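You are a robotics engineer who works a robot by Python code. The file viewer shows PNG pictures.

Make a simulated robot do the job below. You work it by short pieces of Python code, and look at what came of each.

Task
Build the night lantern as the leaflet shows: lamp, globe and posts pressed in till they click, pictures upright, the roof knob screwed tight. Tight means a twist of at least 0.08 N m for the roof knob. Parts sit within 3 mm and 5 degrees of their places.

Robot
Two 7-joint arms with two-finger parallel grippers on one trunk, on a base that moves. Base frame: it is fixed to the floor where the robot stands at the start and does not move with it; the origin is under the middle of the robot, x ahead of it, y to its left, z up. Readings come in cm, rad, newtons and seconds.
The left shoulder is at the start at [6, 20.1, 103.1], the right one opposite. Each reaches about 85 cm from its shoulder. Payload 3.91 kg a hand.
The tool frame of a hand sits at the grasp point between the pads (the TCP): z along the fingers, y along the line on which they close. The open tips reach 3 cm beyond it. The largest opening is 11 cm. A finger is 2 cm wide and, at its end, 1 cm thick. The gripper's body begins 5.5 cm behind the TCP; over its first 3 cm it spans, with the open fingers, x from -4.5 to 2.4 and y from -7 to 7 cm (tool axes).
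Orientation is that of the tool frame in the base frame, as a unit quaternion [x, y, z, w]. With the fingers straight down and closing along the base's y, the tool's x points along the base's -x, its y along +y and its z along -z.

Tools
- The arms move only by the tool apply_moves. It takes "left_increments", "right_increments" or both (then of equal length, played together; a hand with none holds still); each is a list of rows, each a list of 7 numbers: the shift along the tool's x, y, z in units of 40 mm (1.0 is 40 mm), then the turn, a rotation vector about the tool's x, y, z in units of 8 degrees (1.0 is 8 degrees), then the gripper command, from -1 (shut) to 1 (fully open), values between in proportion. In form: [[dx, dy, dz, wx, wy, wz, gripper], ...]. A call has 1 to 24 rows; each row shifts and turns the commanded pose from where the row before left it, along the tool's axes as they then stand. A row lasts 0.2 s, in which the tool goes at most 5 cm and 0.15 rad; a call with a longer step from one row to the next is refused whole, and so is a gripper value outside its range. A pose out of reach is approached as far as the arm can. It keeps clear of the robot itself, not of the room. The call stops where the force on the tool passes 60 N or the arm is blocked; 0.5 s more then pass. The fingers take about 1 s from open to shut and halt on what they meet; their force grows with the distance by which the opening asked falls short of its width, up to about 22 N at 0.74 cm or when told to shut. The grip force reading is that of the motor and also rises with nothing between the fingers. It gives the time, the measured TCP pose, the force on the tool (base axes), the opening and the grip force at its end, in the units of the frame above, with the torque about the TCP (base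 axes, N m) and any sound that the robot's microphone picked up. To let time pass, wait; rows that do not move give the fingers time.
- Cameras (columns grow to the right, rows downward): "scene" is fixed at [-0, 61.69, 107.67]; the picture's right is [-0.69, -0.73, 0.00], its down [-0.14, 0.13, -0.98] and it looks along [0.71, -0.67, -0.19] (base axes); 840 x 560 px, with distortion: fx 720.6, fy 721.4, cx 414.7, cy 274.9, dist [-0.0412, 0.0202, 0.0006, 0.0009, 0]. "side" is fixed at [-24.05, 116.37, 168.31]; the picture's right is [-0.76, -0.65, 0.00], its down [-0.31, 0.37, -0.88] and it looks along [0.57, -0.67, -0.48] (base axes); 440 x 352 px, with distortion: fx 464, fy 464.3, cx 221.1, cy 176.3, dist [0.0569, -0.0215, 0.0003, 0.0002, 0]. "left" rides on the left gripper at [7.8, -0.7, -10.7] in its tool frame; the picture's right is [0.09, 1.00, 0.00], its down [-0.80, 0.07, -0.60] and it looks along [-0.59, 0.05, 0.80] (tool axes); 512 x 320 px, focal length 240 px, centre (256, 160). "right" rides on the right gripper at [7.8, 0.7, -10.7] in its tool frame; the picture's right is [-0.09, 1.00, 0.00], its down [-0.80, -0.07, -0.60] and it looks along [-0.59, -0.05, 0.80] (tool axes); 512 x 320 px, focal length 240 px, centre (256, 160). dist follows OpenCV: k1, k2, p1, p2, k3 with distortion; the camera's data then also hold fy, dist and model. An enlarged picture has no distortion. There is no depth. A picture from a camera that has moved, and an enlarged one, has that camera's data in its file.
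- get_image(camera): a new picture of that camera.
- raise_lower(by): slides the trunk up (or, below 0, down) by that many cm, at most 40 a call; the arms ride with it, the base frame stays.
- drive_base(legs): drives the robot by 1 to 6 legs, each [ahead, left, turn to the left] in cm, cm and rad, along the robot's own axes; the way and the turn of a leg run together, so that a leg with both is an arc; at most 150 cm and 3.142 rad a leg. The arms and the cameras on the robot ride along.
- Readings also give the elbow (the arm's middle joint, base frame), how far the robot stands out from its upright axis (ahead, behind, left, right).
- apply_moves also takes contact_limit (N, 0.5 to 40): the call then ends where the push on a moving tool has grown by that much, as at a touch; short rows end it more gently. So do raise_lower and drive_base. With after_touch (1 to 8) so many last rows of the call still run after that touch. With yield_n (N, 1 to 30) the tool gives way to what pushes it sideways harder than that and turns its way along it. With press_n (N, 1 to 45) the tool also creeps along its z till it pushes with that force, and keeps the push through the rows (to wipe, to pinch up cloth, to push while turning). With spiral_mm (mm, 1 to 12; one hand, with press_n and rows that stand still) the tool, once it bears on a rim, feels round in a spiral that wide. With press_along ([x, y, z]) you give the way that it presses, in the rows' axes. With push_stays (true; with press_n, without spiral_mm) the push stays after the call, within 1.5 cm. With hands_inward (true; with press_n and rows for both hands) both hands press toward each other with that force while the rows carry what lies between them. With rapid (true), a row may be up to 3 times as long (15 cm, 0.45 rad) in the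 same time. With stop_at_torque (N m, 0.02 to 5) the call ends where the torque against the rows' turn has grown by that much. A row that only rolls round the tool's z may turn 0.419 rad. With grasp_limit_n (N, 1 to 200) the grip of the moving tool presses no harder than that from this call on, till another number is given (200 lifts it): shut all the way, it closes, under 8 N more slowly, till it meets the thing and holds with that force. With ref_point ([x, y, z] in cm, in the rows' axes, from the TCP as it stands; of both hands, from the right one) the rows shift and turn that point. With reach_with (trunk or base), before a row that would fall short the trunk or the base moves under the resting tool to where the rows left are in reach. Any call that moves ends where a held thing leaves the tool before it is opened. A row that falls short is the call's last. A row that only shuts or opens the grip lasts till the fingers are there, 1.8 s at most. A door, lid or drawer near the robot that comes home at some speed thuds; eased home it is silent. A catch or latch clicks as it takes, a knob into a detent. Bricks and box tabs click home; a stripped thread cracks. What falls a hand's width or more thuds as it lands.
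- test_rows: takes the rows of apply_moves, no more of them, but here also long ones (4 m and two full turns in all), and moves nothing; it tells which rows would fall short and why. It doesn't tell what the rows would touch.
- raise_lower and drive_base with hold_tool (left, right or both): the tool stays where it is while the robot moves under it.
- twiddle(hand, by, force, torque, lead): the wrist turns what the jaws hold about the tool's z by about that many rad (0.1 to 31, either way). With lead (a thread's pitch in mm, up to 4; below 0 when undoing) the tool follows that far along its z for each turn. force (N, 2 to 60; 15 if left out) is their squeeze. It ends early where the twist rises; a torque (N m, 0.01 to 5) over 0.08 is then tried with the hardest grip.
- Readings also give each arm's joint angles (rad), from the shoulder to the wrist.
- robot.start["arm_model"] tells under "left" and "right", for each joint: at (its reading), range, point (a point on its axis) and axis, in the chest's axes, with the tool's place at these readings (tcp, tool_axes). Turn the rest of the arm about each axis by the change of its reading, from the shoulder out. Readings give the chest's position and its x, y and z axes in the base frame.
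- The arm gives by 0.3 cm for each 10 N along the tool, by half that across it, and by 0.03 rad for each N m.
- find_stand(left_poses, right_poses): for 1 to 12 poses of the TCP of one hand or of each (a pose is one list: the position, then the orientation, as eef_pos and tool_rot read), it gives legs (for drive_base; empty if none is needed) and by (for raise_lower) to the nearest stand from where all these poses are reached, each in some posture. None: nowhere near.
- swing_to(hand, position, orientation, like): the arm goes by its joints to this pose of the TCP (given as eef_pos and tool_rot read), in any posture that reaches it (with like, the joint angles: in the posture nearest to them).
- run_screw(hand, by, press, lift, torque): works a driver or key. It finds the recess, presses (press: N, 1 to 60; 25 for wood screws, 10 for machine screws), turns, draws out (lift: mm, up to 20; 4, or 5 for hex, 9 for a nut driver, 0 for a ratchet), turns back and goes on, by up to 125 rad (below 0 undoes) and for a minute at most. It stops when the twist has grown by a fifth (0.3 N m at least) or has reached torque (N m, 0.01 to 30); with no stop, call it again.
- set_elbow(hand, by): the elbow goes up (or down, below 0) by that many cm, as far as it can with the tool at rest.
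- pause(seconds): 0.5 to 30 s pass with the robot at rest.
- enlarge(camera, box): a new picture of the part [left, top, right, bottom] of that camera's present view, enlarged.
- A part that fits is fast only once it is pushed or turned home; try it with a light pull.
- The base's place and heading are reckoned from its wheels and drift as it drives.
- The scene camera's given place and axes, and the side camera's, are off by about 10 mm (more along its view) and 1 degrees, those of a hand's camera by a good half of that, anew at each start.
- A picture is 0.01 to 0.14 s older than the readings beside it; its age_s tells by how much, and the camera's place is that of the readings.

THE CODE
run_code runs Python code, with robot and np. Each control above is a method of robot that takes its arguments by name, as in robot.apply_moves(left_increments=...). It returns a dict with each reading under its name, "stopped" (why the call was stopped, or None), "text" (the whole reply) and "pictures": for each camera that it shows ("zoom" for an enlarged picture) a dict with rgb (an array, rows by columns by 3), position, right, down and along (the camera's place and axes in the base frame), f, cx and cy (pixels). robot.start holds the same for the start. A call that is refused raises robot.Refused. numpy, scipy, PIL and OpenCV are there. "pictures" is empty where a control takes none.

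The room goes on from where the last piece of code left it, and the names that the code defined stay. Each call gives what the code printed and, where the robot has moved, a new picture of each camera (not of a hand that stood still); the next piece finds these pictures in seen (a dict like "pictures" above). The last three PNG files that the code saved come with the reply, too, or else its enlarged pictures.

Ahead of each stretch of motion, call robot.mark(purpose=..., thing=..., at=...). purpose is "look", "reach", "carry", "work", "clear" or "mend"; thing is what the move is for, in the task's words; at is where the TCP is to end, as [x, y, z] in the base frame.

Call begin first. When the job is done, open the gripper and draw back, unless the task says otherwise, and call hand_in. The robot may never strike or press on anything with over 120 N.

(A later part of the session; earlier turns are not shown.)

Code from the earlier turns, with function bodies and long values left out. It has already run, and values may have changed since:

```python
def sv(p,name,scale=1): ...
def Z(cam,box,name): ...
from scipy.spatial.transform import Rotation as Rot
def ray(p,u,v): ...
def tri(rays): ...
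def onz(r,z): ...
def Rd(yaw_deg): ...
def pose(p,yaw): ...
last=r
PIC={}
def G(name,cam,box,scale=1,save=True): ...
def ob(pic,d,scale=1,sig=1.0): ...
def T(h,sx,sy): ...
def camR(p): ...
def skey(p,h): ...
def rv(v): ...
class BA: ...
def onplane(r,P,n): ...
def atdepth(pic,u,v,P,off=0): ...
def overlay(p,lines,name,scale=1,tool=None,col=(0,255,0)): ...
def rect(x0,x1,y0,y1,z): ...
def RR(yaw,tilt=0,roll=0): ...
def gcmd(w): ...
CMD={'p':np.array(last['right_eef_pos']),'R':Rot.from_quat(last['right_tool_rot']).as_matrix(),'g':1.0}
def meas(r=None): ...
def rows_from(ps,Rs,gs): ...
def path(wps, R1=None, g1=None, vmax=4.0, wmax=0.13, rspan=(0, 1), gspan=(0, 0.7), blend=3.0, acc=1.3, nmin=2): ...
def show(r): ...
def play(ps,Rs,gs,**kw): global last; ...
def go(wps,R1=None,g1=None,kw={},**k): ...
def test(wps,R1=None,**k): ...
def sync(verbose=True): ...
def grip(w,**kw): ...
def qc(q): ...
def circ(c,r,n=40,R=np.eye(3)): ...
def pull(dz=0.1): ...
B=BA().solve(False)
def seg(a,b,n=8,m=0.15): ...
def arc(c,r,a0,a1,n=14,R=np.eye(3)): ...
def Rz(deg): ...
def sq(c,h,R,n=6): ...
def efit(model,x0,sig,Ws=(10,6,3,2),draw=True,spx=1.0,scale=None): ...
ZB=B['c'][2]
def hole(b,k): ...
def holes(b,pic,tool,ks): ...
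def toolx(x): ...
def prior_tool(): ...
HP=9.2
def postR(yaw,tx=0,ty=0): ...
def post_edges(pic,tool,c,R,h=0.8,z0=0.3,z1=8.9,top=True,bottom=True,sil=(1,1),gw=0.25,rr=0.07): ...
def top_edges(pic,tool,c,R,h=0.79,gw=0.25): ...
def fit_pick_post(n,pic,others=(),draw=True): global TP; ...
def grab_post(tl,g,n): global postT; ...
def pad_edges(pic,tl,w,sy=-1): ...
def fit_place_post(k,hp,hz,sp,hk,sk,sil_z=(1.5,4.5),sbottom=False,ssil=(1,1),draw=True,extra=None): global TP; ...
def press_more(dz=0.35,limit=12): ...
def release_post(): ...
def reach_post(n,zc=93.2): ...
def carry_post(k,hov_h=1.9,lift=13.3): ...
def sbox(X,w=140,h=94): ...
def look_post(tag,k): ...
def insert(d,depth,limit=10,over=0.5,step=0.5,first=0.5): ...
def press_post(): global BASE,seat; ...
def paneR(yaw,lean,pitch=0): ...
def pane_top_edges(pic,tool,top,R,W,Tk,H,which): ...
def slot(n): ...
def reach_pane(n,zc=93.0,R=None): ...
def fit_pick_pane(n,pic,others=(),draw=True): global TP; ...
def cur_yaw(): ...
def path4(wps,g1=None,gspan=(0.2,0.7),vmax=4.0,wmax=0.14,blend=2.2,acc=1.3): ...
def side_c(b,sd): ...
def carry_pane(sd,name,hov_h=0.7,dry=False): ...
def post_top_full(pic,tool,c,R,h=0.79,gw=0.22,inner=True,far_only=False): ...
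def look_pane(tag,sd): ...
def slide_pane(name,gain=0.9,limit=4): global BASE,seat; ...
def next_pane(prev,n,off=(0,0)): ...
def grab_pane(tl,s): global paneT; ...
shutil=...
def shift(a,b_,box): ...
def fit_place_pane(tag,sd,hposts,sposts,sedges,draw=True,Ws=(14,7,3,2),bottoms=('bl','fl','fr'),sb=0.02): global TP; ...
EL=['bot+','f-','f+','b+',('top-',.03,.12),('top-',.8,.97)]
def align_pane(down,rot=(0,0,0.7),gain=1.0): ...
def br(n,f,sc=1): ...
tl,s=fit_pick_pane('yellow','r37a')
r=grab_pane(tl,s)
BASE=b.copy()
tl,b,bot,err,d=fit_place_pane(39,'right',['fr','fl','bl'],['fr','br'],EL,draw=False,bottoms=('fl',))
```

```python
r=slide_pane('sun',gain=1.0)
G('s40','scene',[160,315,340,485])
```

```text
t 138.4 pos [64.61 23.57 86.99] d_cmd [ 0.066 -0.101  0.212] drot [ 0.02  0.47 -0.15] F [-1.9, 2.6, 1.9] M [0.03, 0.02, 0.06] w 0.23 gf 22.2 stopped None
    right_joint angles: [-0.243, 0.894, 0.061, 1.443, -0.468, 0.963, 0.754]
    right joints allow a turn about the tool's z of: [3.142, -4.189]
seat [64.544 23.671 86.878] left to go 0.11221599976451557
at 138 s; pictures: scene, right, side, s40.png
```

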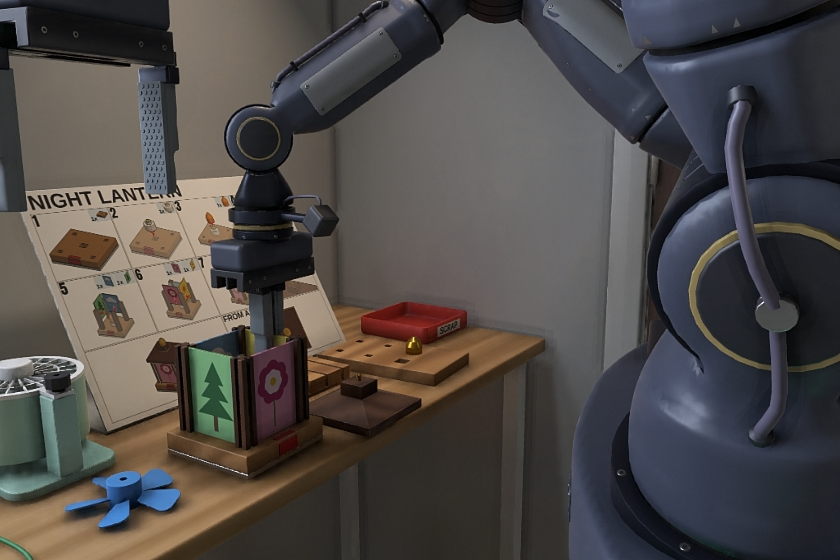

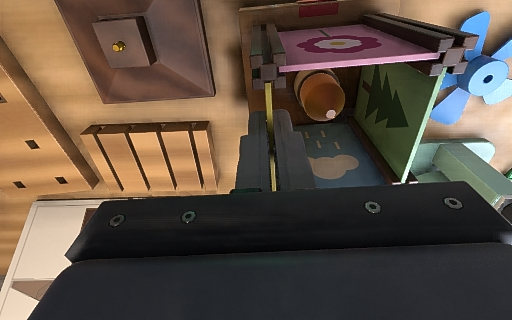

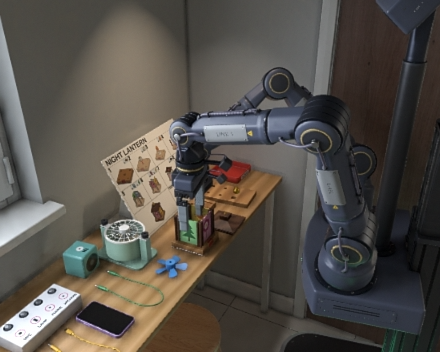

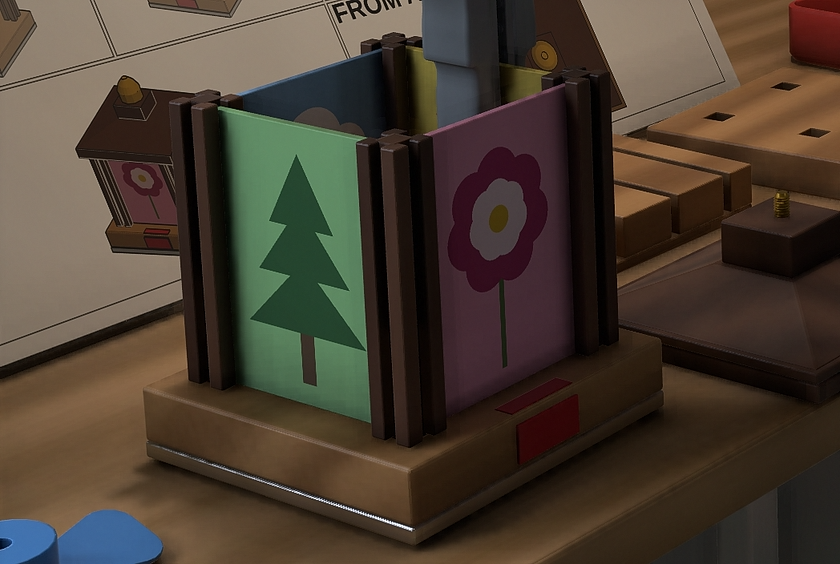

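```python
def box_edges(pic,tool,c,R,h,z,sides,n=10,f=(0.08,0.92)):
    P=lambda x,y:np.array(c)+R@[x,y,z];out=[]
    E={'f':(P(-h,-h),P(-h,h)),'b':(P(h,-h),P(h,h)),'l':(P(-h,h),P(h,h)),'r':(P(-h,-h),P(h,-h))}
    for k in sides:
        a,b_=E[k];out.append((pic,tool,seg(a+(b_-a)*f[0],a+(b_-a)*f[1],n,0)))
    return out
def vedges(pic,tool,c,R,h,z0,z1,cs,n=5):
    return [(pic,tool,seg(np.array(c)+R@[sx*h,sy*h,z0],np.array(c)+R@[sx*h,sy*h,z1],n,0.15)) for sx,sy in cs]
def model(x):
    c=np.array([x[0],x[1],0]);R=Rz(x[2]);h,hb,zt,zb,zr,z0=x[3:9]
    m=box_edges('r1roof',None,c,R,h,zr,'brl')+box_edges('r1roof',None,c,R,hb,zt,'fb')+box_edges('sRoof',None,c,R,h,zr,'r',f=(0.05,0.4))+box_edges('sRoof',None,c,R,h,zr,'b',f=(0.5,0.95))
    m+=box_edges('sRoof',None,c,R,hb,zt,'br')+box_edges('sRoof',None,c,R,hb,zb,'fl')+box_edges('sRoof',None,c,R,h,z0,'l',f=(.05,.55))+box_edges('sRoof',None,c,R,h,z0,'f')
    m+=vedges('sRoof',None,c,R,hb-.02,zb,zt,[(1,1),(-1,-1)])+vedges('sRoof',None,c,R,h-.02,z0,zr,[(-1,-1)])
    m+=[('r1roof',None,arc([x[0],x[1],x[9]],0.19,0,340,10))]
    return m
x,sd=efit(model,[62.915,12.526,15.5,5.38,1.55,78.93,77.42,76.03,75.0,79.89],[.1,.1,.5,.05,.05,.05,.05,.05,.05,.03],Ws=(6,4,2));ROOF=x;print(x,sd)
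a=PIC['sRoof']['rgb'][400:490,420:540];sv((255*(a/255.)**0.55).astype(np.uint8),'a.png',7)
```

```text
fit: n 155 med|e| 0.22 frac<1 0.99
[62.915 12.529 15.473  5.423  1.577 78.941 77.441 76.041 75.025 79.89 ] [0.015 0.013 0.167 0.011 0.008 0.012 0.012 0.012 0.013 0.028]
at 138 s; pictures: fit_r1roof.png, fit_sRoof.png, a.png
```

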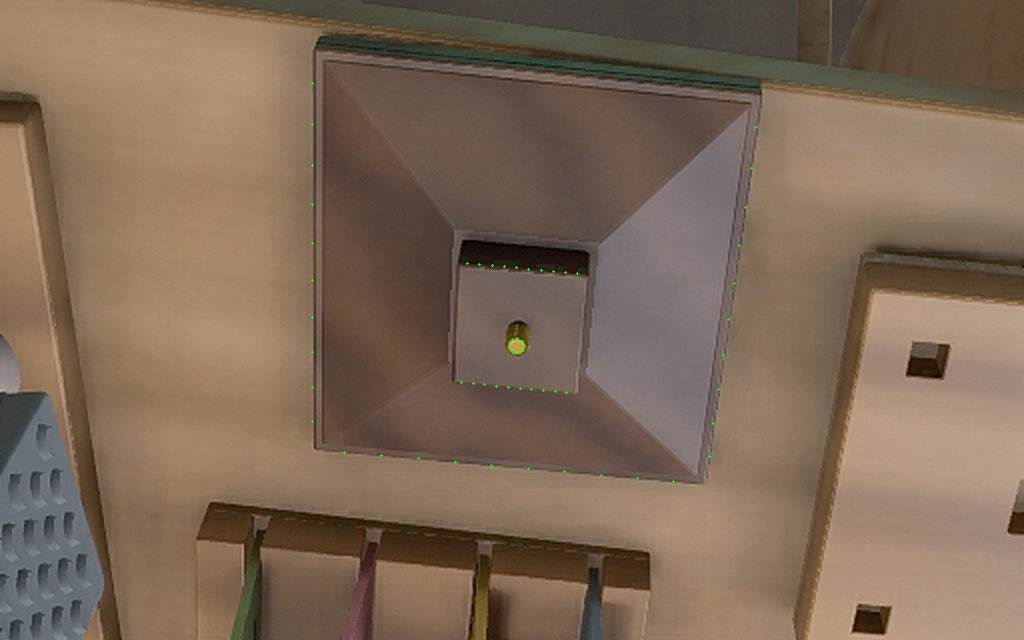

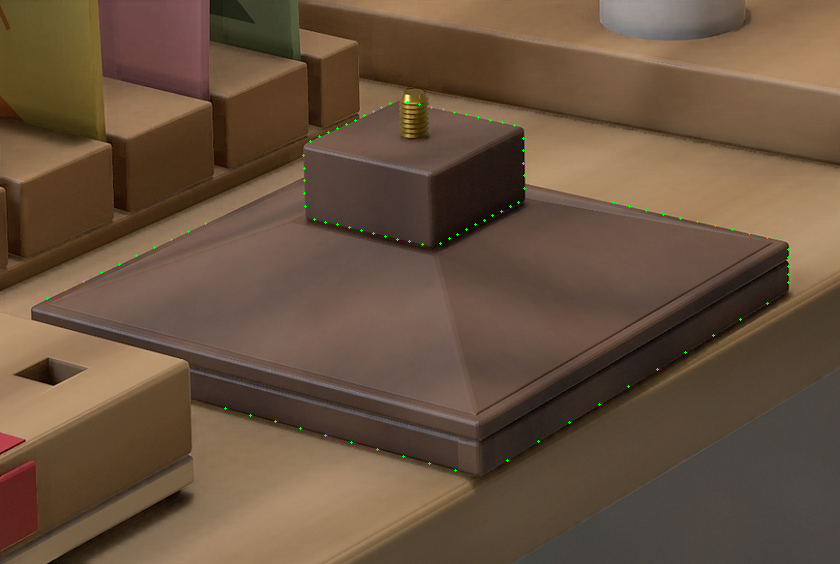

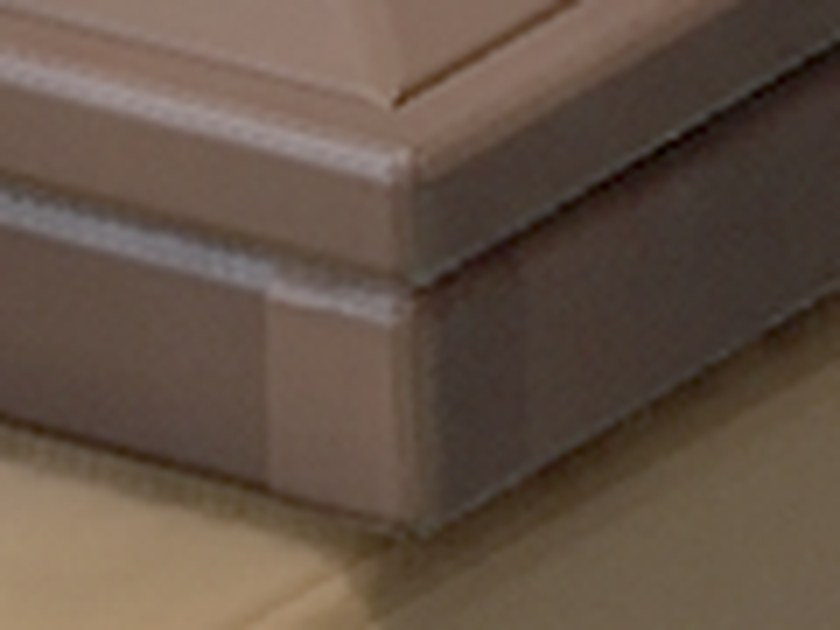

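```python
robot.mark(purpose='clear',thing='sun picture',at=(CMD['p']+[0,0,6]).tolist())
grip(2.0)
t=np.array([ROOF[0],ROOF[1],80.7]);p0=CMD['p'].copy()
robot.mark(purpose='reach',thing='roof',at=t.tolist())
play(*path4([[p0[0],p0[1],93.2,cur_yaw()],[t[0],t[1],91.0,ROOF[2]+0.25],[*t,ROOF[2]+0.25]],g1=gcmd(4.8),gspan=(0.25,0.65)))
G('r41a','right',[140,0,400,190],save=False);G('s41','scene',[290,340,430,434],save=False)
def roof_hand(pic,tl,c,R):
    m=box_edges(pic,tl,c,R,1.577,3.92,'b',f=(.15,.85))+box_edges(pic,tl,c,R,1.577,2.42,'f')+box_edges(pic,tl,c,R,5.42,1.02,'lr',f=(.05,.5))+box_edges(pic,tl,c,R,5.42,0.0,'f')
    return m+[(pic,tl,arc(np.array(c)+R@[0,0,4.87],0.19,0,340,10))]
TP=prior_tool()
x,sd=efit(lambda x:roof_hand('r41a',toolx(x),[ROOF[0],ROOF[1],75.02],Rz(ROOF[2])),[0]*6,[.15,.15,.1]+[.003]*3,Ws=(12,6,3,2))
tl=toolx(x);print(x,sd,tl[0],CMD['p'],np.degrees(Rot.from_matrix(tl[1]@RR(ROOF[2]).T).as_rotvec()))
```

```text
t 139.2 pos [64.64 23.59 86.98] d_cmd [ 0.096 -0.081  0.202] drot [-0.29  0.19 -0.15] F [0.8, -1.1, 0.4] M [0.0, -0.01, 0.0] w 2.03 gf 0.0 stopped None
    right_mean force: [-1.11, 1.03, 0.5]
    right_joint angles: [-0.248, 0.895, 0.056, 1.443, -0.475, 0.965, 0.759]
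    right joints allow a turn about the tool's z of: [3.142, -4.189]
t 141.6 pos [62.81 12.59 81.99] d_cmd [-0.105  0.061  1.29 ] drot [-1.   -0.49  0.15] F [-3.8, -1.3, 30.6] M [-0.83, -0.29, -0.04] w 4.75 gf 0.2 stopped None
    right_joint angles: [-0.106, 0.784, -0.026, 1.787, -0.576, 0.686, 0.731]
    right joints allow a turn about the tool's z of: [3.665, -4.189]
fit: n 21 med|e| 0.33 frac<1 0.86
[ 0.168 -0.079  0.033 -0.    -0.     0.001] [0.034 0.037 0.07  0.003 0.003 0.003] [63.03  12.48  81.378] [62.915 12.529 80.7  ] [-1.077 -0.739  0.435]
at 142 s; pictures: scene, right, side, fit_r41a.png
```

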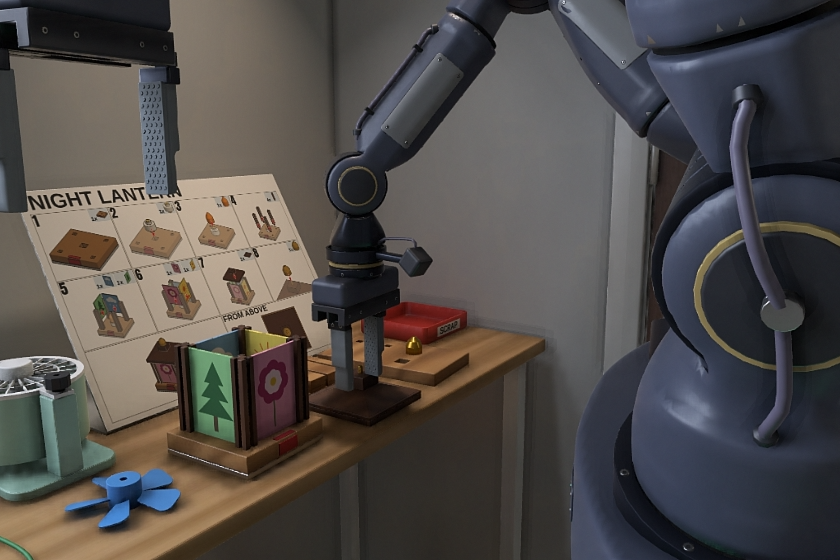

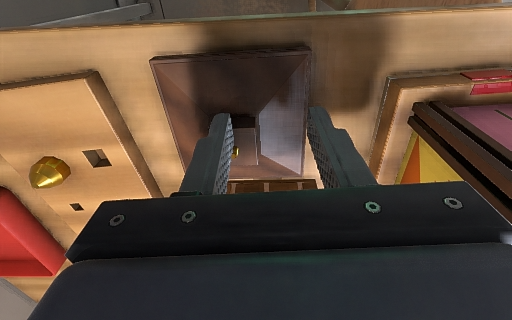

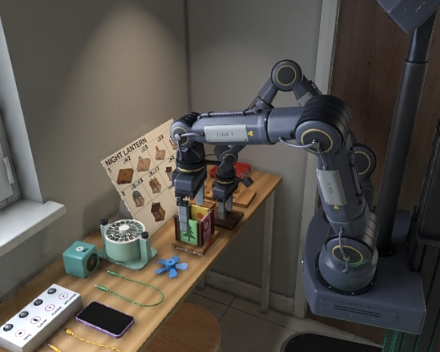

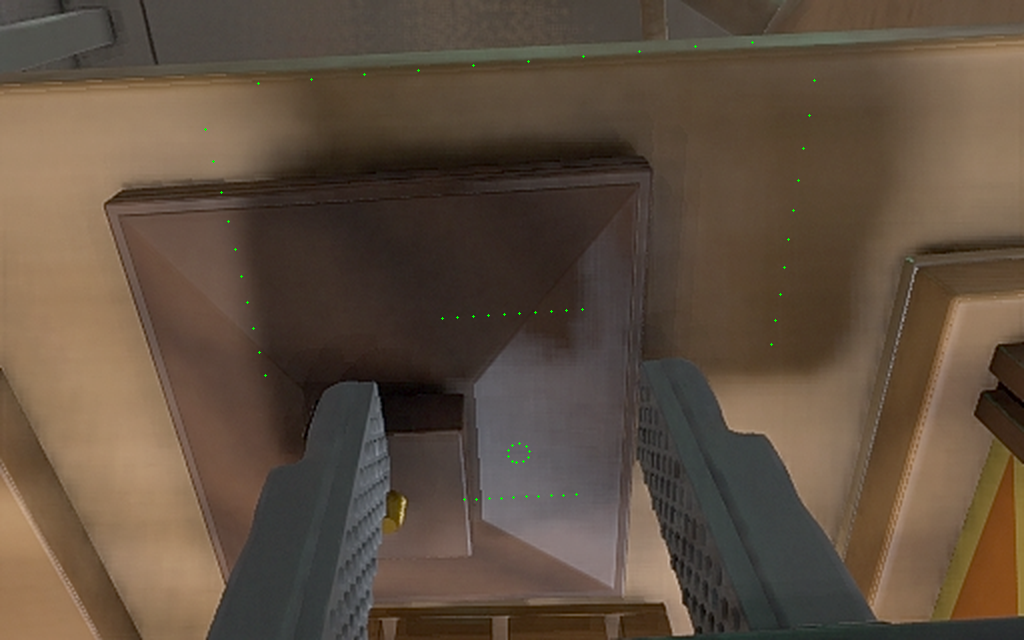

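```python
print(last['text'])
print(PIC['s40']['state'])
CMDs=dict(CMD)
CMD.update(p=p0.copy(),g=gcmd(2.0))
ps,Rs,gs=path4([[p0[0],p0[1],93.2,cur_yaw()],[t[0],t[1],91.0,ROOF[2]+0.25],[*t,ROOF[2]+0.25]],g1=gcmd(4.8),gspan=(0.25,0.65))
CMD.update(CMDs)
for a,g in zip(ps,gs): print(a,(g+1)*5.5)
G('s41w','scene',[280,320,480,454])
br('s41','a.png');br('r41a','b.png',2)
```

```text
time: 141.6
left_eef_pos: [43.6, 47.53, 106.87]
left_tool_rot: [-0.223, 0.975, -0.002, -0.001]
left_force: [-0.2, 0.6, -0.7]
left_moment: [0.01, 0.02, -0.01]
left_gripper_width: 11.0
left_grip_force: 0.1
left_joint angles: [-0.122, 0.274, 0.014, 1.585, -0.36, 1.349, 0.229]
left_elbow: [13.68, 40.94, 134.12]
right_eef_pos: [62.81, 12.59, 81.99]
right_tool_rot: [-0.138, 0.99, -0.01, 0.005]
right_force: [-3.8, -1.3, 30.6]
right_moment: [-0.83, -0.29, -0.04]
right_gripper_width: 4.75
right_grip_force: 0.2
right_joint angles: [-0.106, 0.784, -0.026, 1.787, -0.576, 0.686, 0.731]
right_elbow: [51.67, -3.45, 126.85]
right joints allow a turn about the tool's z of: [3.665, -4.189]
trunk travel left (down, up): [-47.7, 11.3]
robot x, y, heading: [13.76, 7.33, 0.453]
stands out: [52.3, 28.7, 37.1, 32.2]
chest position: [13.61, 7.11, 103.23]
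chest axes: [[0.9006, 0.4347, -0.0002], [-0.4347, 0.9006, -0.0009], [-0.0002, 0.0009, 1.0]]
{'stopped': None, 'time': 138.4, 'left_eef_pos': [43.7, 47.52, 106.96], 'left_tool_rot': [-0.223, 0.975, -0.002, -0.001], 'left_force': [-0.2, 0.0, 0.2], 'left_moment': [0.03, -0.01, 0.03], 'left_gripper_width': 11.0, 'left_grip_force': 0.0, 'left_joint angles': [-0.124, 0.269, 0.014, 1.587, -0.36, 1.351, 0.229], 'left_elbow': [14.03, 40.58, 134.52], 'right_eef_pos': [64.61, 23.57, 86.99], 'right_tool_rot': [-0.139, 0.99, 0.0, -0.002], 'right_force': [-1.9, 2.6, 1.9], 'right_moment': [0.03, 0.02, 0.06], 'right_gripper_width': 0.23, 'right_grip_force': 22.2, 'right_joint angles': [-0.243, 0.894, 0.061, 1.443, -0.468, 0.963, 0.754], 'right_elbow': [51.4, 1.33, 125.34], "right joints allow a turn about the tool's z of": [3.142, -4.189], 'trunk travel left (down, up)': [-47.7, 11.3], 'robot x, y, heading': [13.76, 7.33, 0.453], 'stands out': [58.7, 28.7, 37.1, 28.7], 'chest position': [13.82, 7.11, 103.35], 'chest axes': [[0.9005, 0.4348, -0.002], [-0.4348, 0.9005, -0.0007], [0.0016, 0.0015, 1.0]]}
[64.544 23.671 87.603] 2.0
[64.544 23.671 89.605] 2.0
[64.454 23.057 92.601] 2.0
[63.943 19.558 92.388] 2.793062200956938
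[63.428 16.038 91.693] 3.7499999999999996
[62.966 12.876 90.274] 4.706937799043062
[62.915 12.529 86.709] 4.8
[62.915 12.529 83.528] 4.8
[62.915 12.529 81.525] 4.8
[62.915 12.529 80.7  ] 4.8
at 142 s; pictures: s41w.png, a.png, b.png
```

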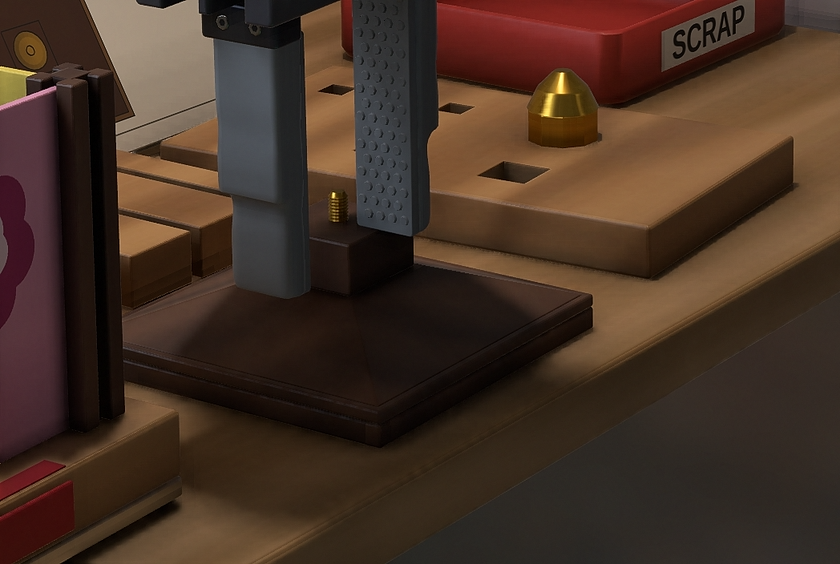

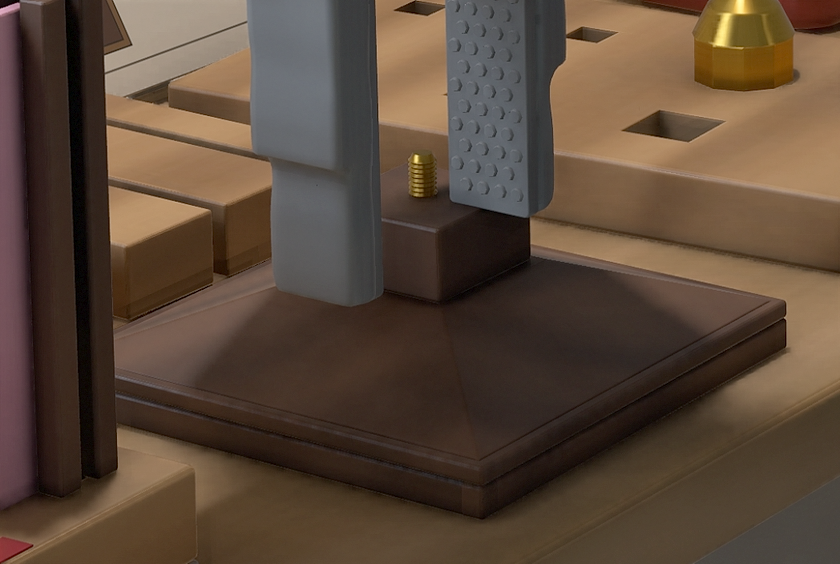

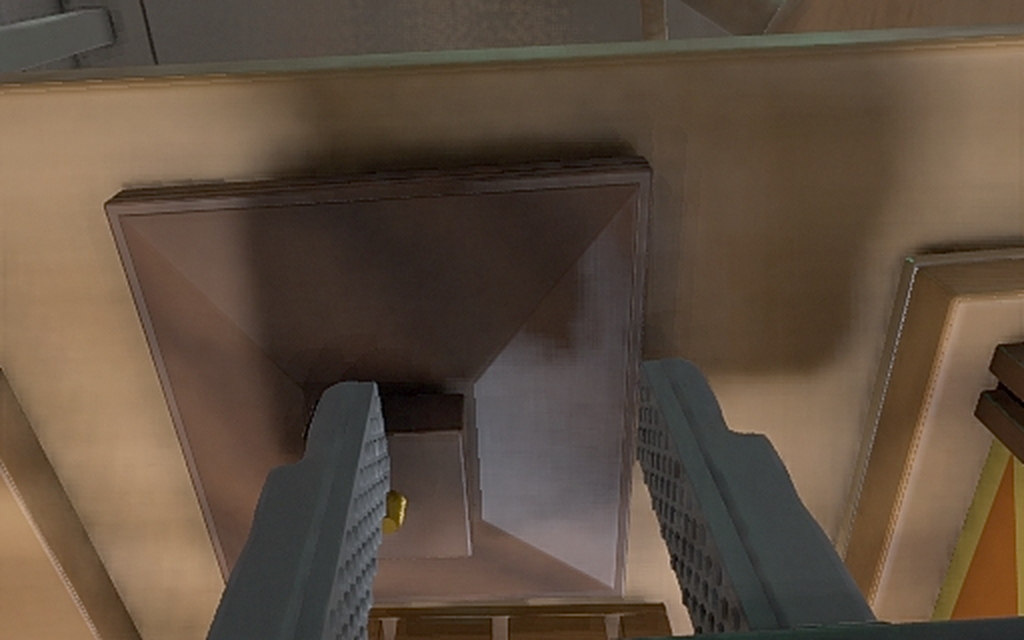

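```python
print('stud earlier, predicted in r38a (seen at 85,108):',B.proj(PIC['r38a'],[ROOF[0],ROOF[1],79.89])*2)
X=onz(B.ray(PIC['s41'],423,154),79.89);print('stud now',X)
p_,R_=meas();TP=(p_,R_)
def roof_scene(pic,c,R,low='lf'):
    m=box_edges(pic,None,c,R,5.42,1.02,'r',f=(0.05,0.4))+box_edges(pic,None,c,R,5.42,0,'l',f=(.05,.6))+box_edges(pic,None,c,R,5.42,0,'f')+box_edges(pic,None,c,R,1.577,2.42,'f')
    return m+vedges(pic,None,c,R,5.40,0,1.0,[(-1,-1)])
def model(x):
    c=np.array([x[6],x[7],75.02]);R=Rz(x[8]);tl=toolx(x)
    m=box_edges('r41a',tl,c,R,1.577,3.92,'b',f=(.55,.9))+box_edges('r41a',tl,c,R,5.42,1.02,'lr',f=(.05,.5))+box_edges('r41a',tl,c,R,5.42,0.0,'f')
    lat=np.array([-.62,-.78,0])
    m+=[('s41',None,seg(c+s*0.25*lat+[0,0,4.0],c+s*0.25*lat+[0,0,4.7],5)) for s in(-1,1)]
    return m+roof_scene('s41',c,R)
x,sd=efit(model,[0]*6+[X[0],X[1],15.5],[.12,.12,.08]+[.003]*3+[.3,.3,3],Ws=(20,12,6,3,2));print(x,sd,toolx(x)[0])
ROOF2=x[6:9].copy();tl=toolx(x)
G('s41c','scene',[165,375,325,482],save=False);G('s41t','scene',[325,278,465,372],save=False)
print([shift('s39c','s41c',bx) for bx in [(550,275,710,430),(380,400,480,545),(13,280,100,420)]],'knob',shift('s7','s41t',(470,335,595,470)))
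```

```text
stud earlier, predicted in r38a (seen at 85,108): [ 79.206 105.898]
stud now [65.006 10.653 79.89 ]
fit: n 95 med|e| 0.28 frac<1 0.95
[-0.011 -0.003 -0.019  0.     0.    -0.    65.178 10.534 14.842] [0.034 0.031 0.039 0.003 0.003 0.003 0.016 0.014 0.225] [62.799 12.587 81.971]
[(np.float64(0.2), np.float64(0.1), 0.77), (np.float64(0.4), np.float64(0.2), 0.98), (np.float64(0.3), np.float64(0.2), 0.99)] knob (np.float64(1.7), np.float64(0.4), 0.91)
at 142 s; pictures: fit_r41a.png, fit_s41.png
```

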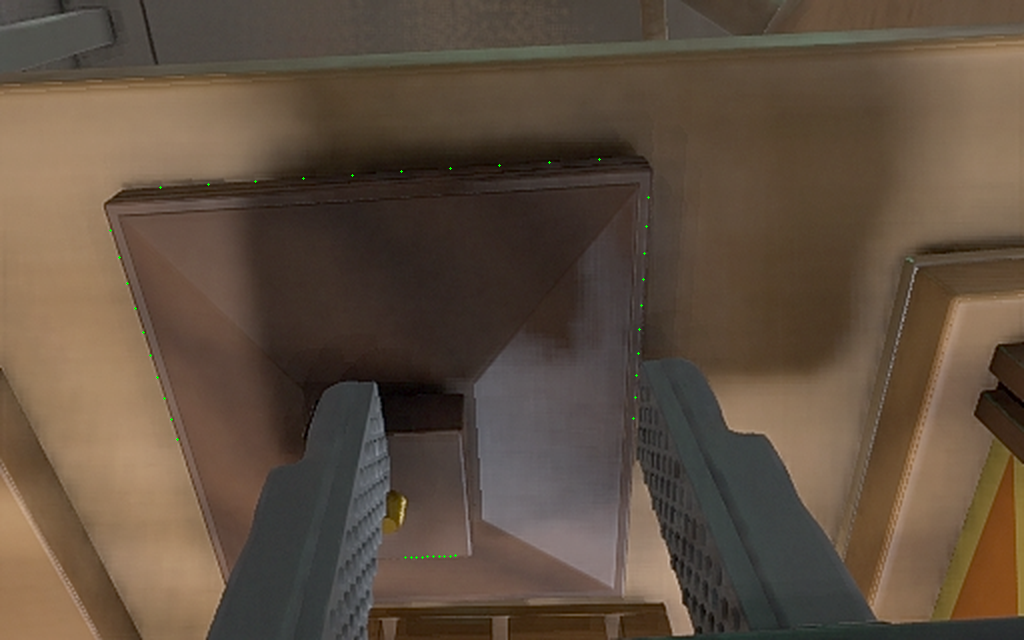

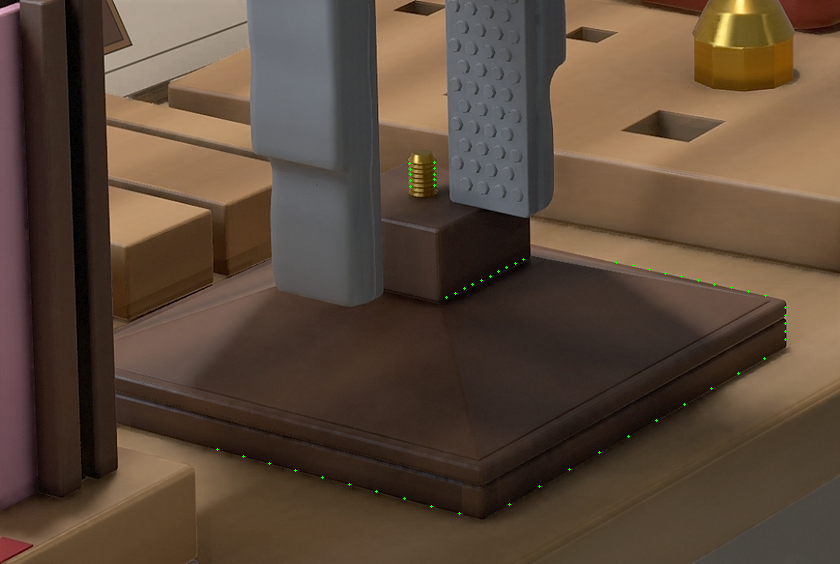

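```python
t=np.array([ROOF2[0],ROOF2[1],80.7]);p0=CMD['p'].copy()
robot.mark(purpose='mend',thing='roof',at=[t[0],t[1],82.6])
Rr=Rz(ROOF2[2]+0.2-cur_yaw())@CMD['R']
play([p0+[0,0,1.0],p0+[0,0,2.2],[*(p0[:2]*0.7+t[:2]*0.3),83.2],[*(p0[:2]*0.2+t[:2]*0.8),83.1],[t[0],t[1],82.8],[t[0],t[1],82.5]],[CMD['R']]*2+[Rr]*4,[CMD['g']]*6)
G('r42a','right',[140,0,400,190],save=False);G('s42','scene',[290,340,430,434],save=False)
TP=prior_tool()
def model(x):
    c=np.array([x[6],x[7],75.02]);R=Rz(x[8]);return roof_hand('r42a',toolx(x),c,R)+roof_scene('s42',c,R)
x,sd=efit(model,[0]*6+list(ROOF2),[.15,.15,.1]+[.003]*3+[.1,.1,1],Ws=(12,6,3,2));tl=toolx(x);print(x,sd,tl[0],CMD['p'],np.degrees(Rot.from_matrix(tl[1]@RR(x[8]).T).as_rotvec()))
```

```text
Traceback (most recent call last):
  File "code75", line 5, in <module>
    play([p0+[0,0,1.0],p0+[0,0,2.2],[*(p0[:2]*0.7+t[:2]*0.3),83.2],[*(p0[:2]*0.2+t[:2]*0.8),83.1],[t[0],t[1],82.8],[t[0],t[1],82.5]],[CMD['R']]*2+[Rr]*4,[CMD['g']]*6)
    ~~~~^^^^^^^^^^^^^^^^^^^^^^^^^^^^^^^^^^^^^^^^^^^^^^^^^^^^^^^^^^^^^^^^^^^^^^^^^^^^^^^^^^^^^^^^^^^^^^^^^^^^^^^^^^^^^^^^^^^^^^^^^^^^^^^^^^^^^^^^^^^^^^^^^^^^^^^^^^^^^^
  File "code18", line 48, in play
    r=robot.apply_moves(right_increments=rows_from(ps[i:j],Rs[i:j],gs[i:j]),**kw);last=r
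                                         ~~~~~~~~~^^^^^^^^^^^^^^^^^^^^^^^^^
  File "code18", line 14, in rows_from
    d=R.T@(q-p)/4;w=Rot.from_matrix(R.T@Q).as_rotvec()/np.radians(8)
           ~^~
TypeError: unsupported operand type(s) for -: 'list' and 'list'
at 142 s; pictures: none, as the robot has not moved
```

```python
play(list(np.array([p0+[0,0,1.0],p0+[0,0,2.2],[*(p0[:2]*0.7+t[:2]*0.3),83.2],[*(p0[:2]*0.2+t[:2]*0.8),83.1],[t[0],t[1],82.8],[t[0],t[1],82.5]])),[CMD['R']]*2+[Rr]*4,[CMD['g']]*6)
G('r42a','right',[140,0,400,190],save=False);G('s42','scene',[290,340,430,434],save=False)
TP=prior_tool()
def model(x):
    c=np.array([x[6],x[7],75.02]);R=Rz(x[8]);return roof_hand('r42a',toolx(x),c,R)+roof_scene('s42',c,R)
x,sd=efit(model,[0]*6+list(ROOF2),[.15,.15,.1]+[.003]*3+[.1,.1,1],Ws=(12,6,3,2));tl=toolx(x);print(x,sd,tl[0],CMD['p'],np.degrees(Rot.from_matrix(tl[1]@RR(x[8]).T).as_rotvec()))
```

```text
t 143.3 pos [65.05 10.31 82.56] d_cmd [-0.128 -0.224  0.06 ] drot [-0.1   0.56 -0.22] F [0.2, 0.2, -0.1] M [0.02, -0.01, 0.0] w 4.73 gf 0.1 stopped None
    right_joint angles: [-0.021, 0.75, -0.005, 1.749, -0.536, 0.728, 0.628]
    right joints allow a turn about the tool's z of: [3.665, -4.014]
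fit: n 105 med|e| 0.35 frac<1 0.95
[-0.053 -0.05   0.089 -0.001  0.     0.001 65.132 10.519 15.301] [0.03  0.029 0.041 0.003 0.003 0.003 0.016 0.016 0.22 ] [65.061 10.372 82.619] [65.178 10.534 82.5  ] [-0.191  0.325 -0.412]
at 143 s; pictures: scene, right, side, fit_r42a.png, fit_s42.png
```

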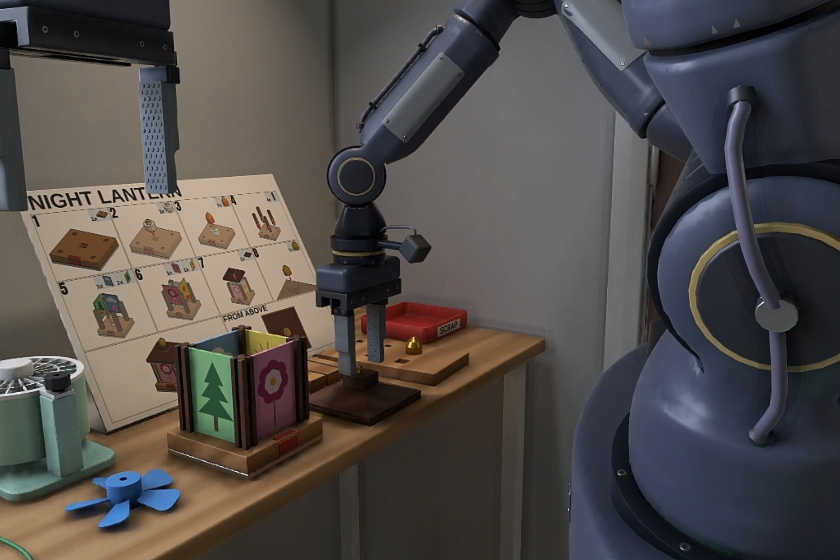

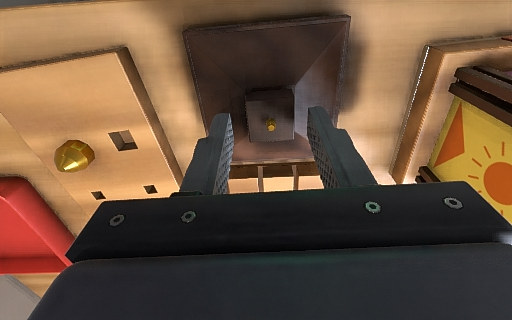

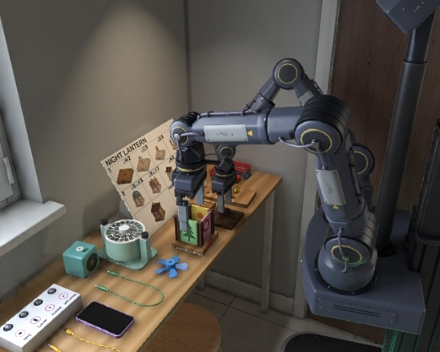

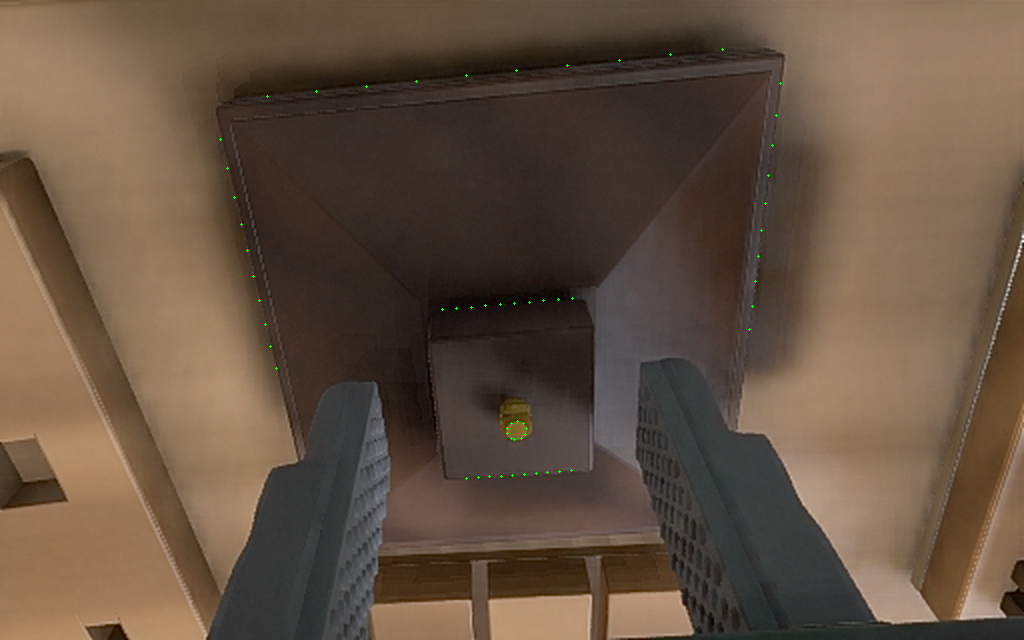

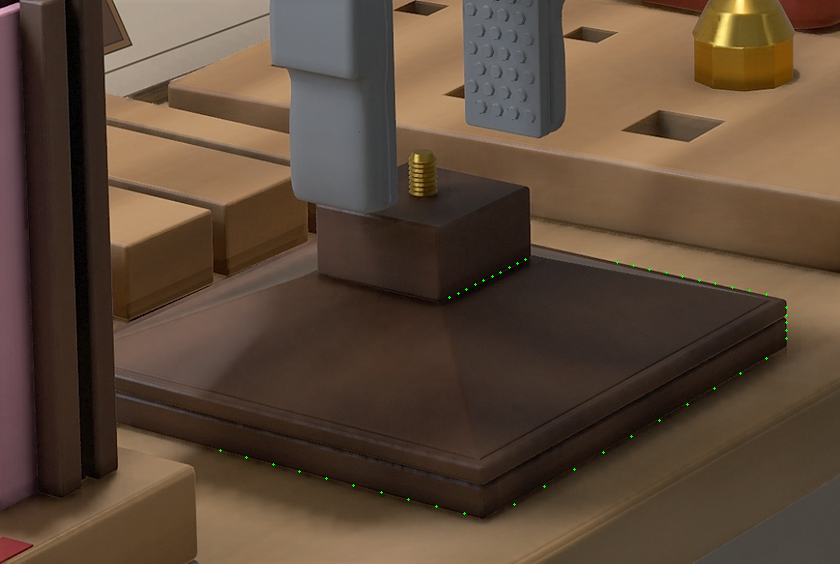

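```python
ROOF2=x[6:9].copy();CMD['p']=tl[0].copy()
t=np.array([ROOF2[0],ROOF2[1],80.65])
robot.mark(purpose='reach',thing='roof',at=t.tolist())
Rr=rv(-0.7*Rot.from_matrix(tl[1]@RR(ROOF2[2]).T).as_rotvec())@CMD['R']
r=play([t+[0,0,1.3],t+[0,0,0.5],t],[Rr]*3,[CMD['g']]*3,contact_limit=5)
if not r['stopped']:
    r=grip(None)
    if 2.8<r['right_gripper_width']<3.3:
        roofT=np.array([0,0,80.65-75.02]);p0=CMD['p'].copy();y0=cur_yaw();y1=y0+BASE[2]-ROOF2[2]
        hz=ZB+HP+0.5+roofT[2]
        robot.mark(purpose='carry',thing='roof',at=[BASE[0],BASE[1],hz-1.2])
        play(*path4([[p0[0],p0[1],hz+2.0,y0],[BASE[0],BASE[1],hz+2.0,y1],[BASE[0],BASE[1],hz,y1]],vmax=3.2,wmax=0.112,acc=1.0))
        G('r43a','right',[130,0,410,190],2);G('s43','scene',[160,295,330,409])
```

```text
t 144.5 pos [65.2  10.55 80.71] d_cmd [0.068 0.031 0.06 ] drot [-0.3   0.44 -0.27] F [-0.4, 0.1, 0.3] M [-0.02, 0.0, 0.0] w 4.73 gf 0.1 stopped None
    right_joint angles: [-0.023, 0.798, -0.023, 1.745, -0.555, 0.677, 0.642]
    right joints allow a turn about the tool's z of: [3.665, -4.014]
t 145.7 pos [65.16 10.53 80.68] d_cmd [0.028 0.011 0.03 ] drot [-0.17  0.34 -0.16] F [-0.1, 0.6, -0.9] M [0.04, 0.0, 0.0] w 3.14 gf 22.2 stopped None
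    right_mean force: [0.05, 0.04, 0.18]
    right_joint angles: [-0.023, 0.798, -0.024, 1.751, -0.555, 0.67, 0.642]
    right joints allow a turn about the tool's z of: [3.665, -4.014]
t 148.7 pos [63.46 27.76 92.94] d_cmd [0.135 0.297 0.016] drot [-0.02  0.01 -0.37] F [0.2, -0.5, -0.8] M [-0.02, 0.0, 0.0] w 3.14 gf 22.0 stopped None
    right_joint angles: [-0.335, 0.874, 0.094, 1.314, -0.442, 1.131, 0.801]
    right joints allow a turn about the tool's z of: [2.967, -4.189]
at 149 s; pictures: scene, right, side, r43a.png, s43.png
```

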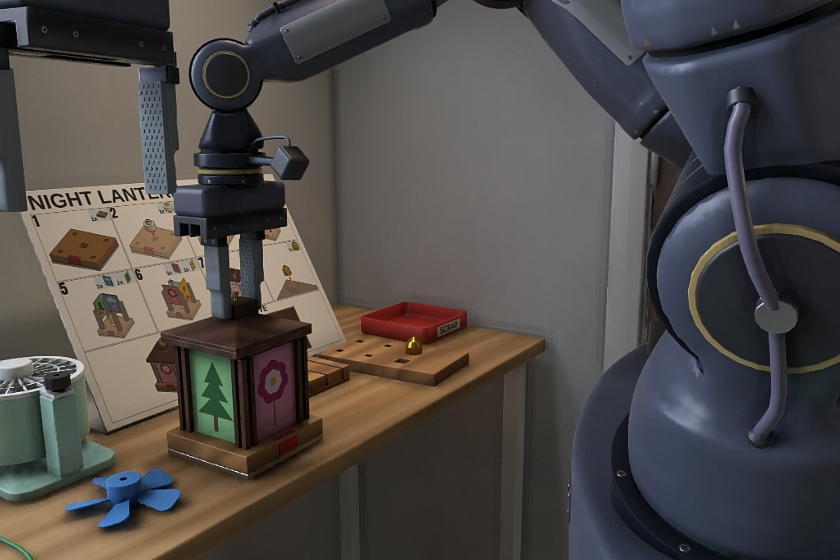

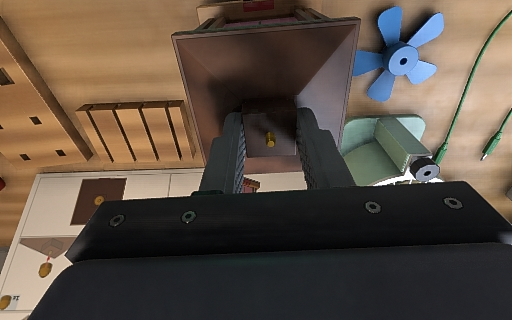

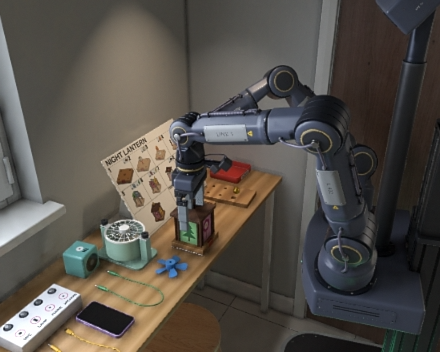

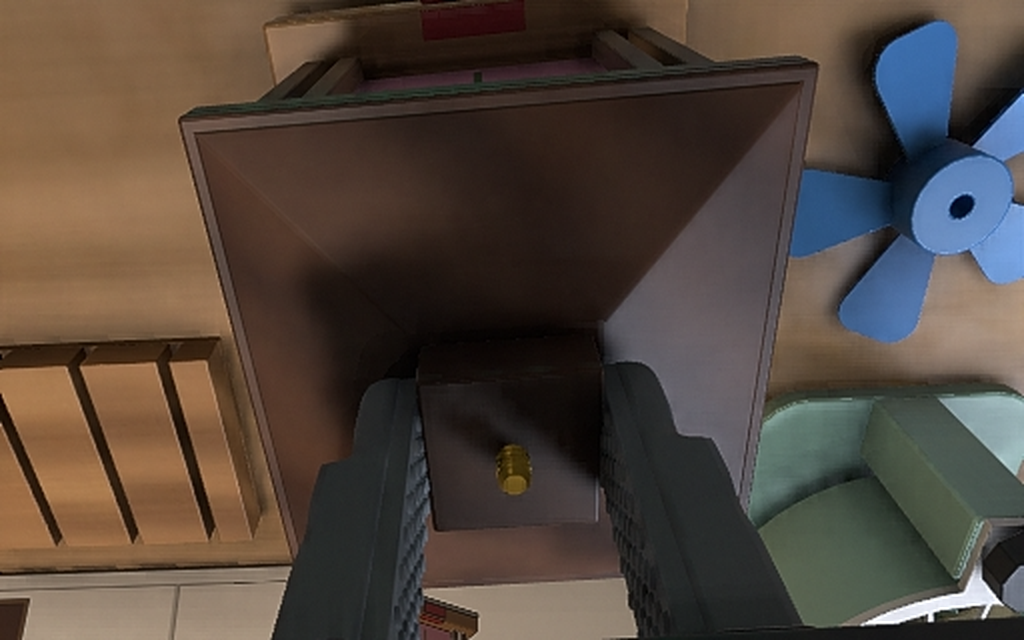

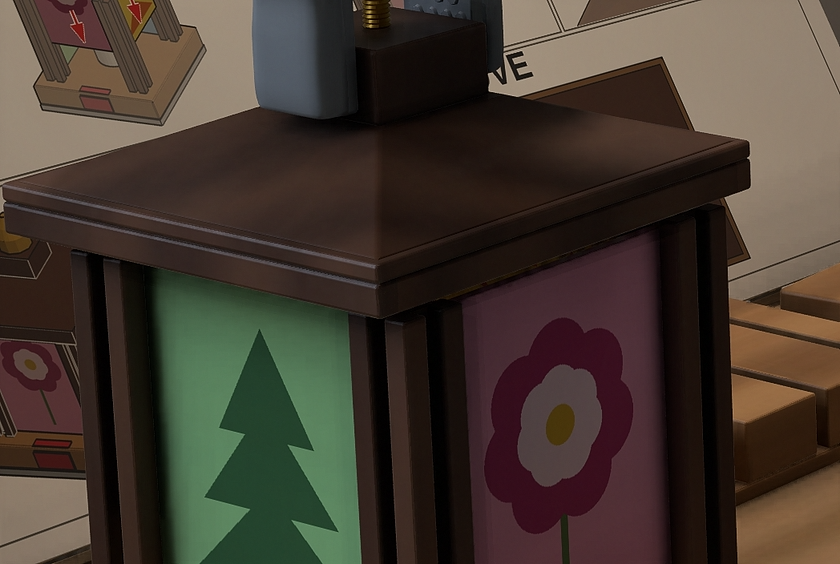

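```python
b0=np.array([63.295,27.623,15.55])
MK=[Rz(-b0[2])@(onz(B.ray(PIC['r1base'],u/2,v/2),ZB+0.03)-[b0[0],b0[1],ZB]) for u,v in [(496,108),(640,121),(633,154),(489,141)]];print(MK)
G('r43b','right',[185,0,345,60],save=False);G('s43c','scene',[165,375,325,482],save=False);G('s43','scene',[155,285,335,406],save=False)
def mark_edges(pic,tl,b):
    P=[np.array([b[0],b[1],ZB])+Rz(b[2])@q for q in MK]
    return [(pic,tl,seg(P[1],P[2],5)),(pic,tl,seg(P[2],P[3],10)),(pic,tl,seg(P[3],P[0],5))]
TP=prior_tool()
def parts(x):
    tl=toolx(x);b=x[6:9];Rp=tl[1]@np.diag([-1,1,-1.])@rv(x[12:15]);c=tl[0]+tl[1]@(roofT+x[9:12]);return tl,b,c,Rp
def model(x):
    tl,b,c,R=parts(x);Rb=Rz(b[2])
    m=box_edges('r43a',tl,c,R,1.577,3.92,'b',f=(.15,.85))+box_edges('r43a',tl,c,R,5.42,1.02,'lr',f=(.05,.65))+[('r43a',tl,arc(c+R@[0,0,4.87],0.19,-80,80,6))]+box_edges('r43a',tl,c,R,5.42,0.0,'f')+box_edges('r43a',tl,c,R,5.42,1.02,'b',f=(.38,.62))
    m+=mark_edges('r43b',tl,b)+mark_edges('s43c',None,b)
    m+=box_edges('s43',None,c,R,5.42,1.02,'rb',f=(0.05,0.4))[:1]+box_edges('s43',None,c,R,5.42,1.02,'b',f=(0.55,0.95))+box_edges('s43',None,c,R,5.42,0,'lf')+vedges('s43',None,c,R,5.40,0,1.0,[(-1,-1),(1,1)])
    for k in('bl','fl','fr'): m+=post_edges('s43c',None,hole(b,k),Rb,0.79,z0=.3,z1=3,top=False,bottom=False,sil={'bl':(0,1),'fl':(0,0),'fr':(1,0)}[k])
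    return m
x,sd=efit(model,[0]*6+list(BASE)+[0]*6,[.15,.15,.1]+[.003]*3+[.03,.03,.15]+[.1,.03,.08,.005,.012,.004],Ws=(16,8,3,2))
tl,b,c,Rp=parts(x);err=Rot.from_matrix(Rp@Rz(b[2]).T).as_rotvec();d=np.array([b[0]-c[0],b[1]-c[1],0]);print(x,sd,'\ntool',tl[0],CMD['p'],'need',d,'gap',c[2]-ZB-HP,np.degrees(err))
shutil.copy('fit_r43a.png','a.png');shutil.copy('fit_r43b.png','b.png');shutil.copy('fit_s43.png','c.png')
```

```text
[array([-5.674, -1.428,  0.03 ]), array([-5.683,  1.393,  0.03 ]), array([-4.999,  1.444,  0.03 ]), array([-4.992, -1.402,  0.03 ])]
fit: n 148 med|e| 0.38 frac<1 0.91
[ 0.023  0.123 -0.116  0.    -0.001 -0.    63.272 27.487 15.981 -0.05   0.008  0.001  0.001 -0.002 -0.003] [0.04  0.029 0.029 0.002 0.002 0.003 0.019 0.018 0.138 0.017 0.014 0.029 0.003 0.003 0.003] 
tool [63.416 27.735 92.815] [63.325 27.463 92.924] need [-0.242 -0.276  0.   ] gap 0.39172205456124587 [ 0.164 -0.587 -0.454]
at 149 s; pictures: a.png, b.png, c.png
```

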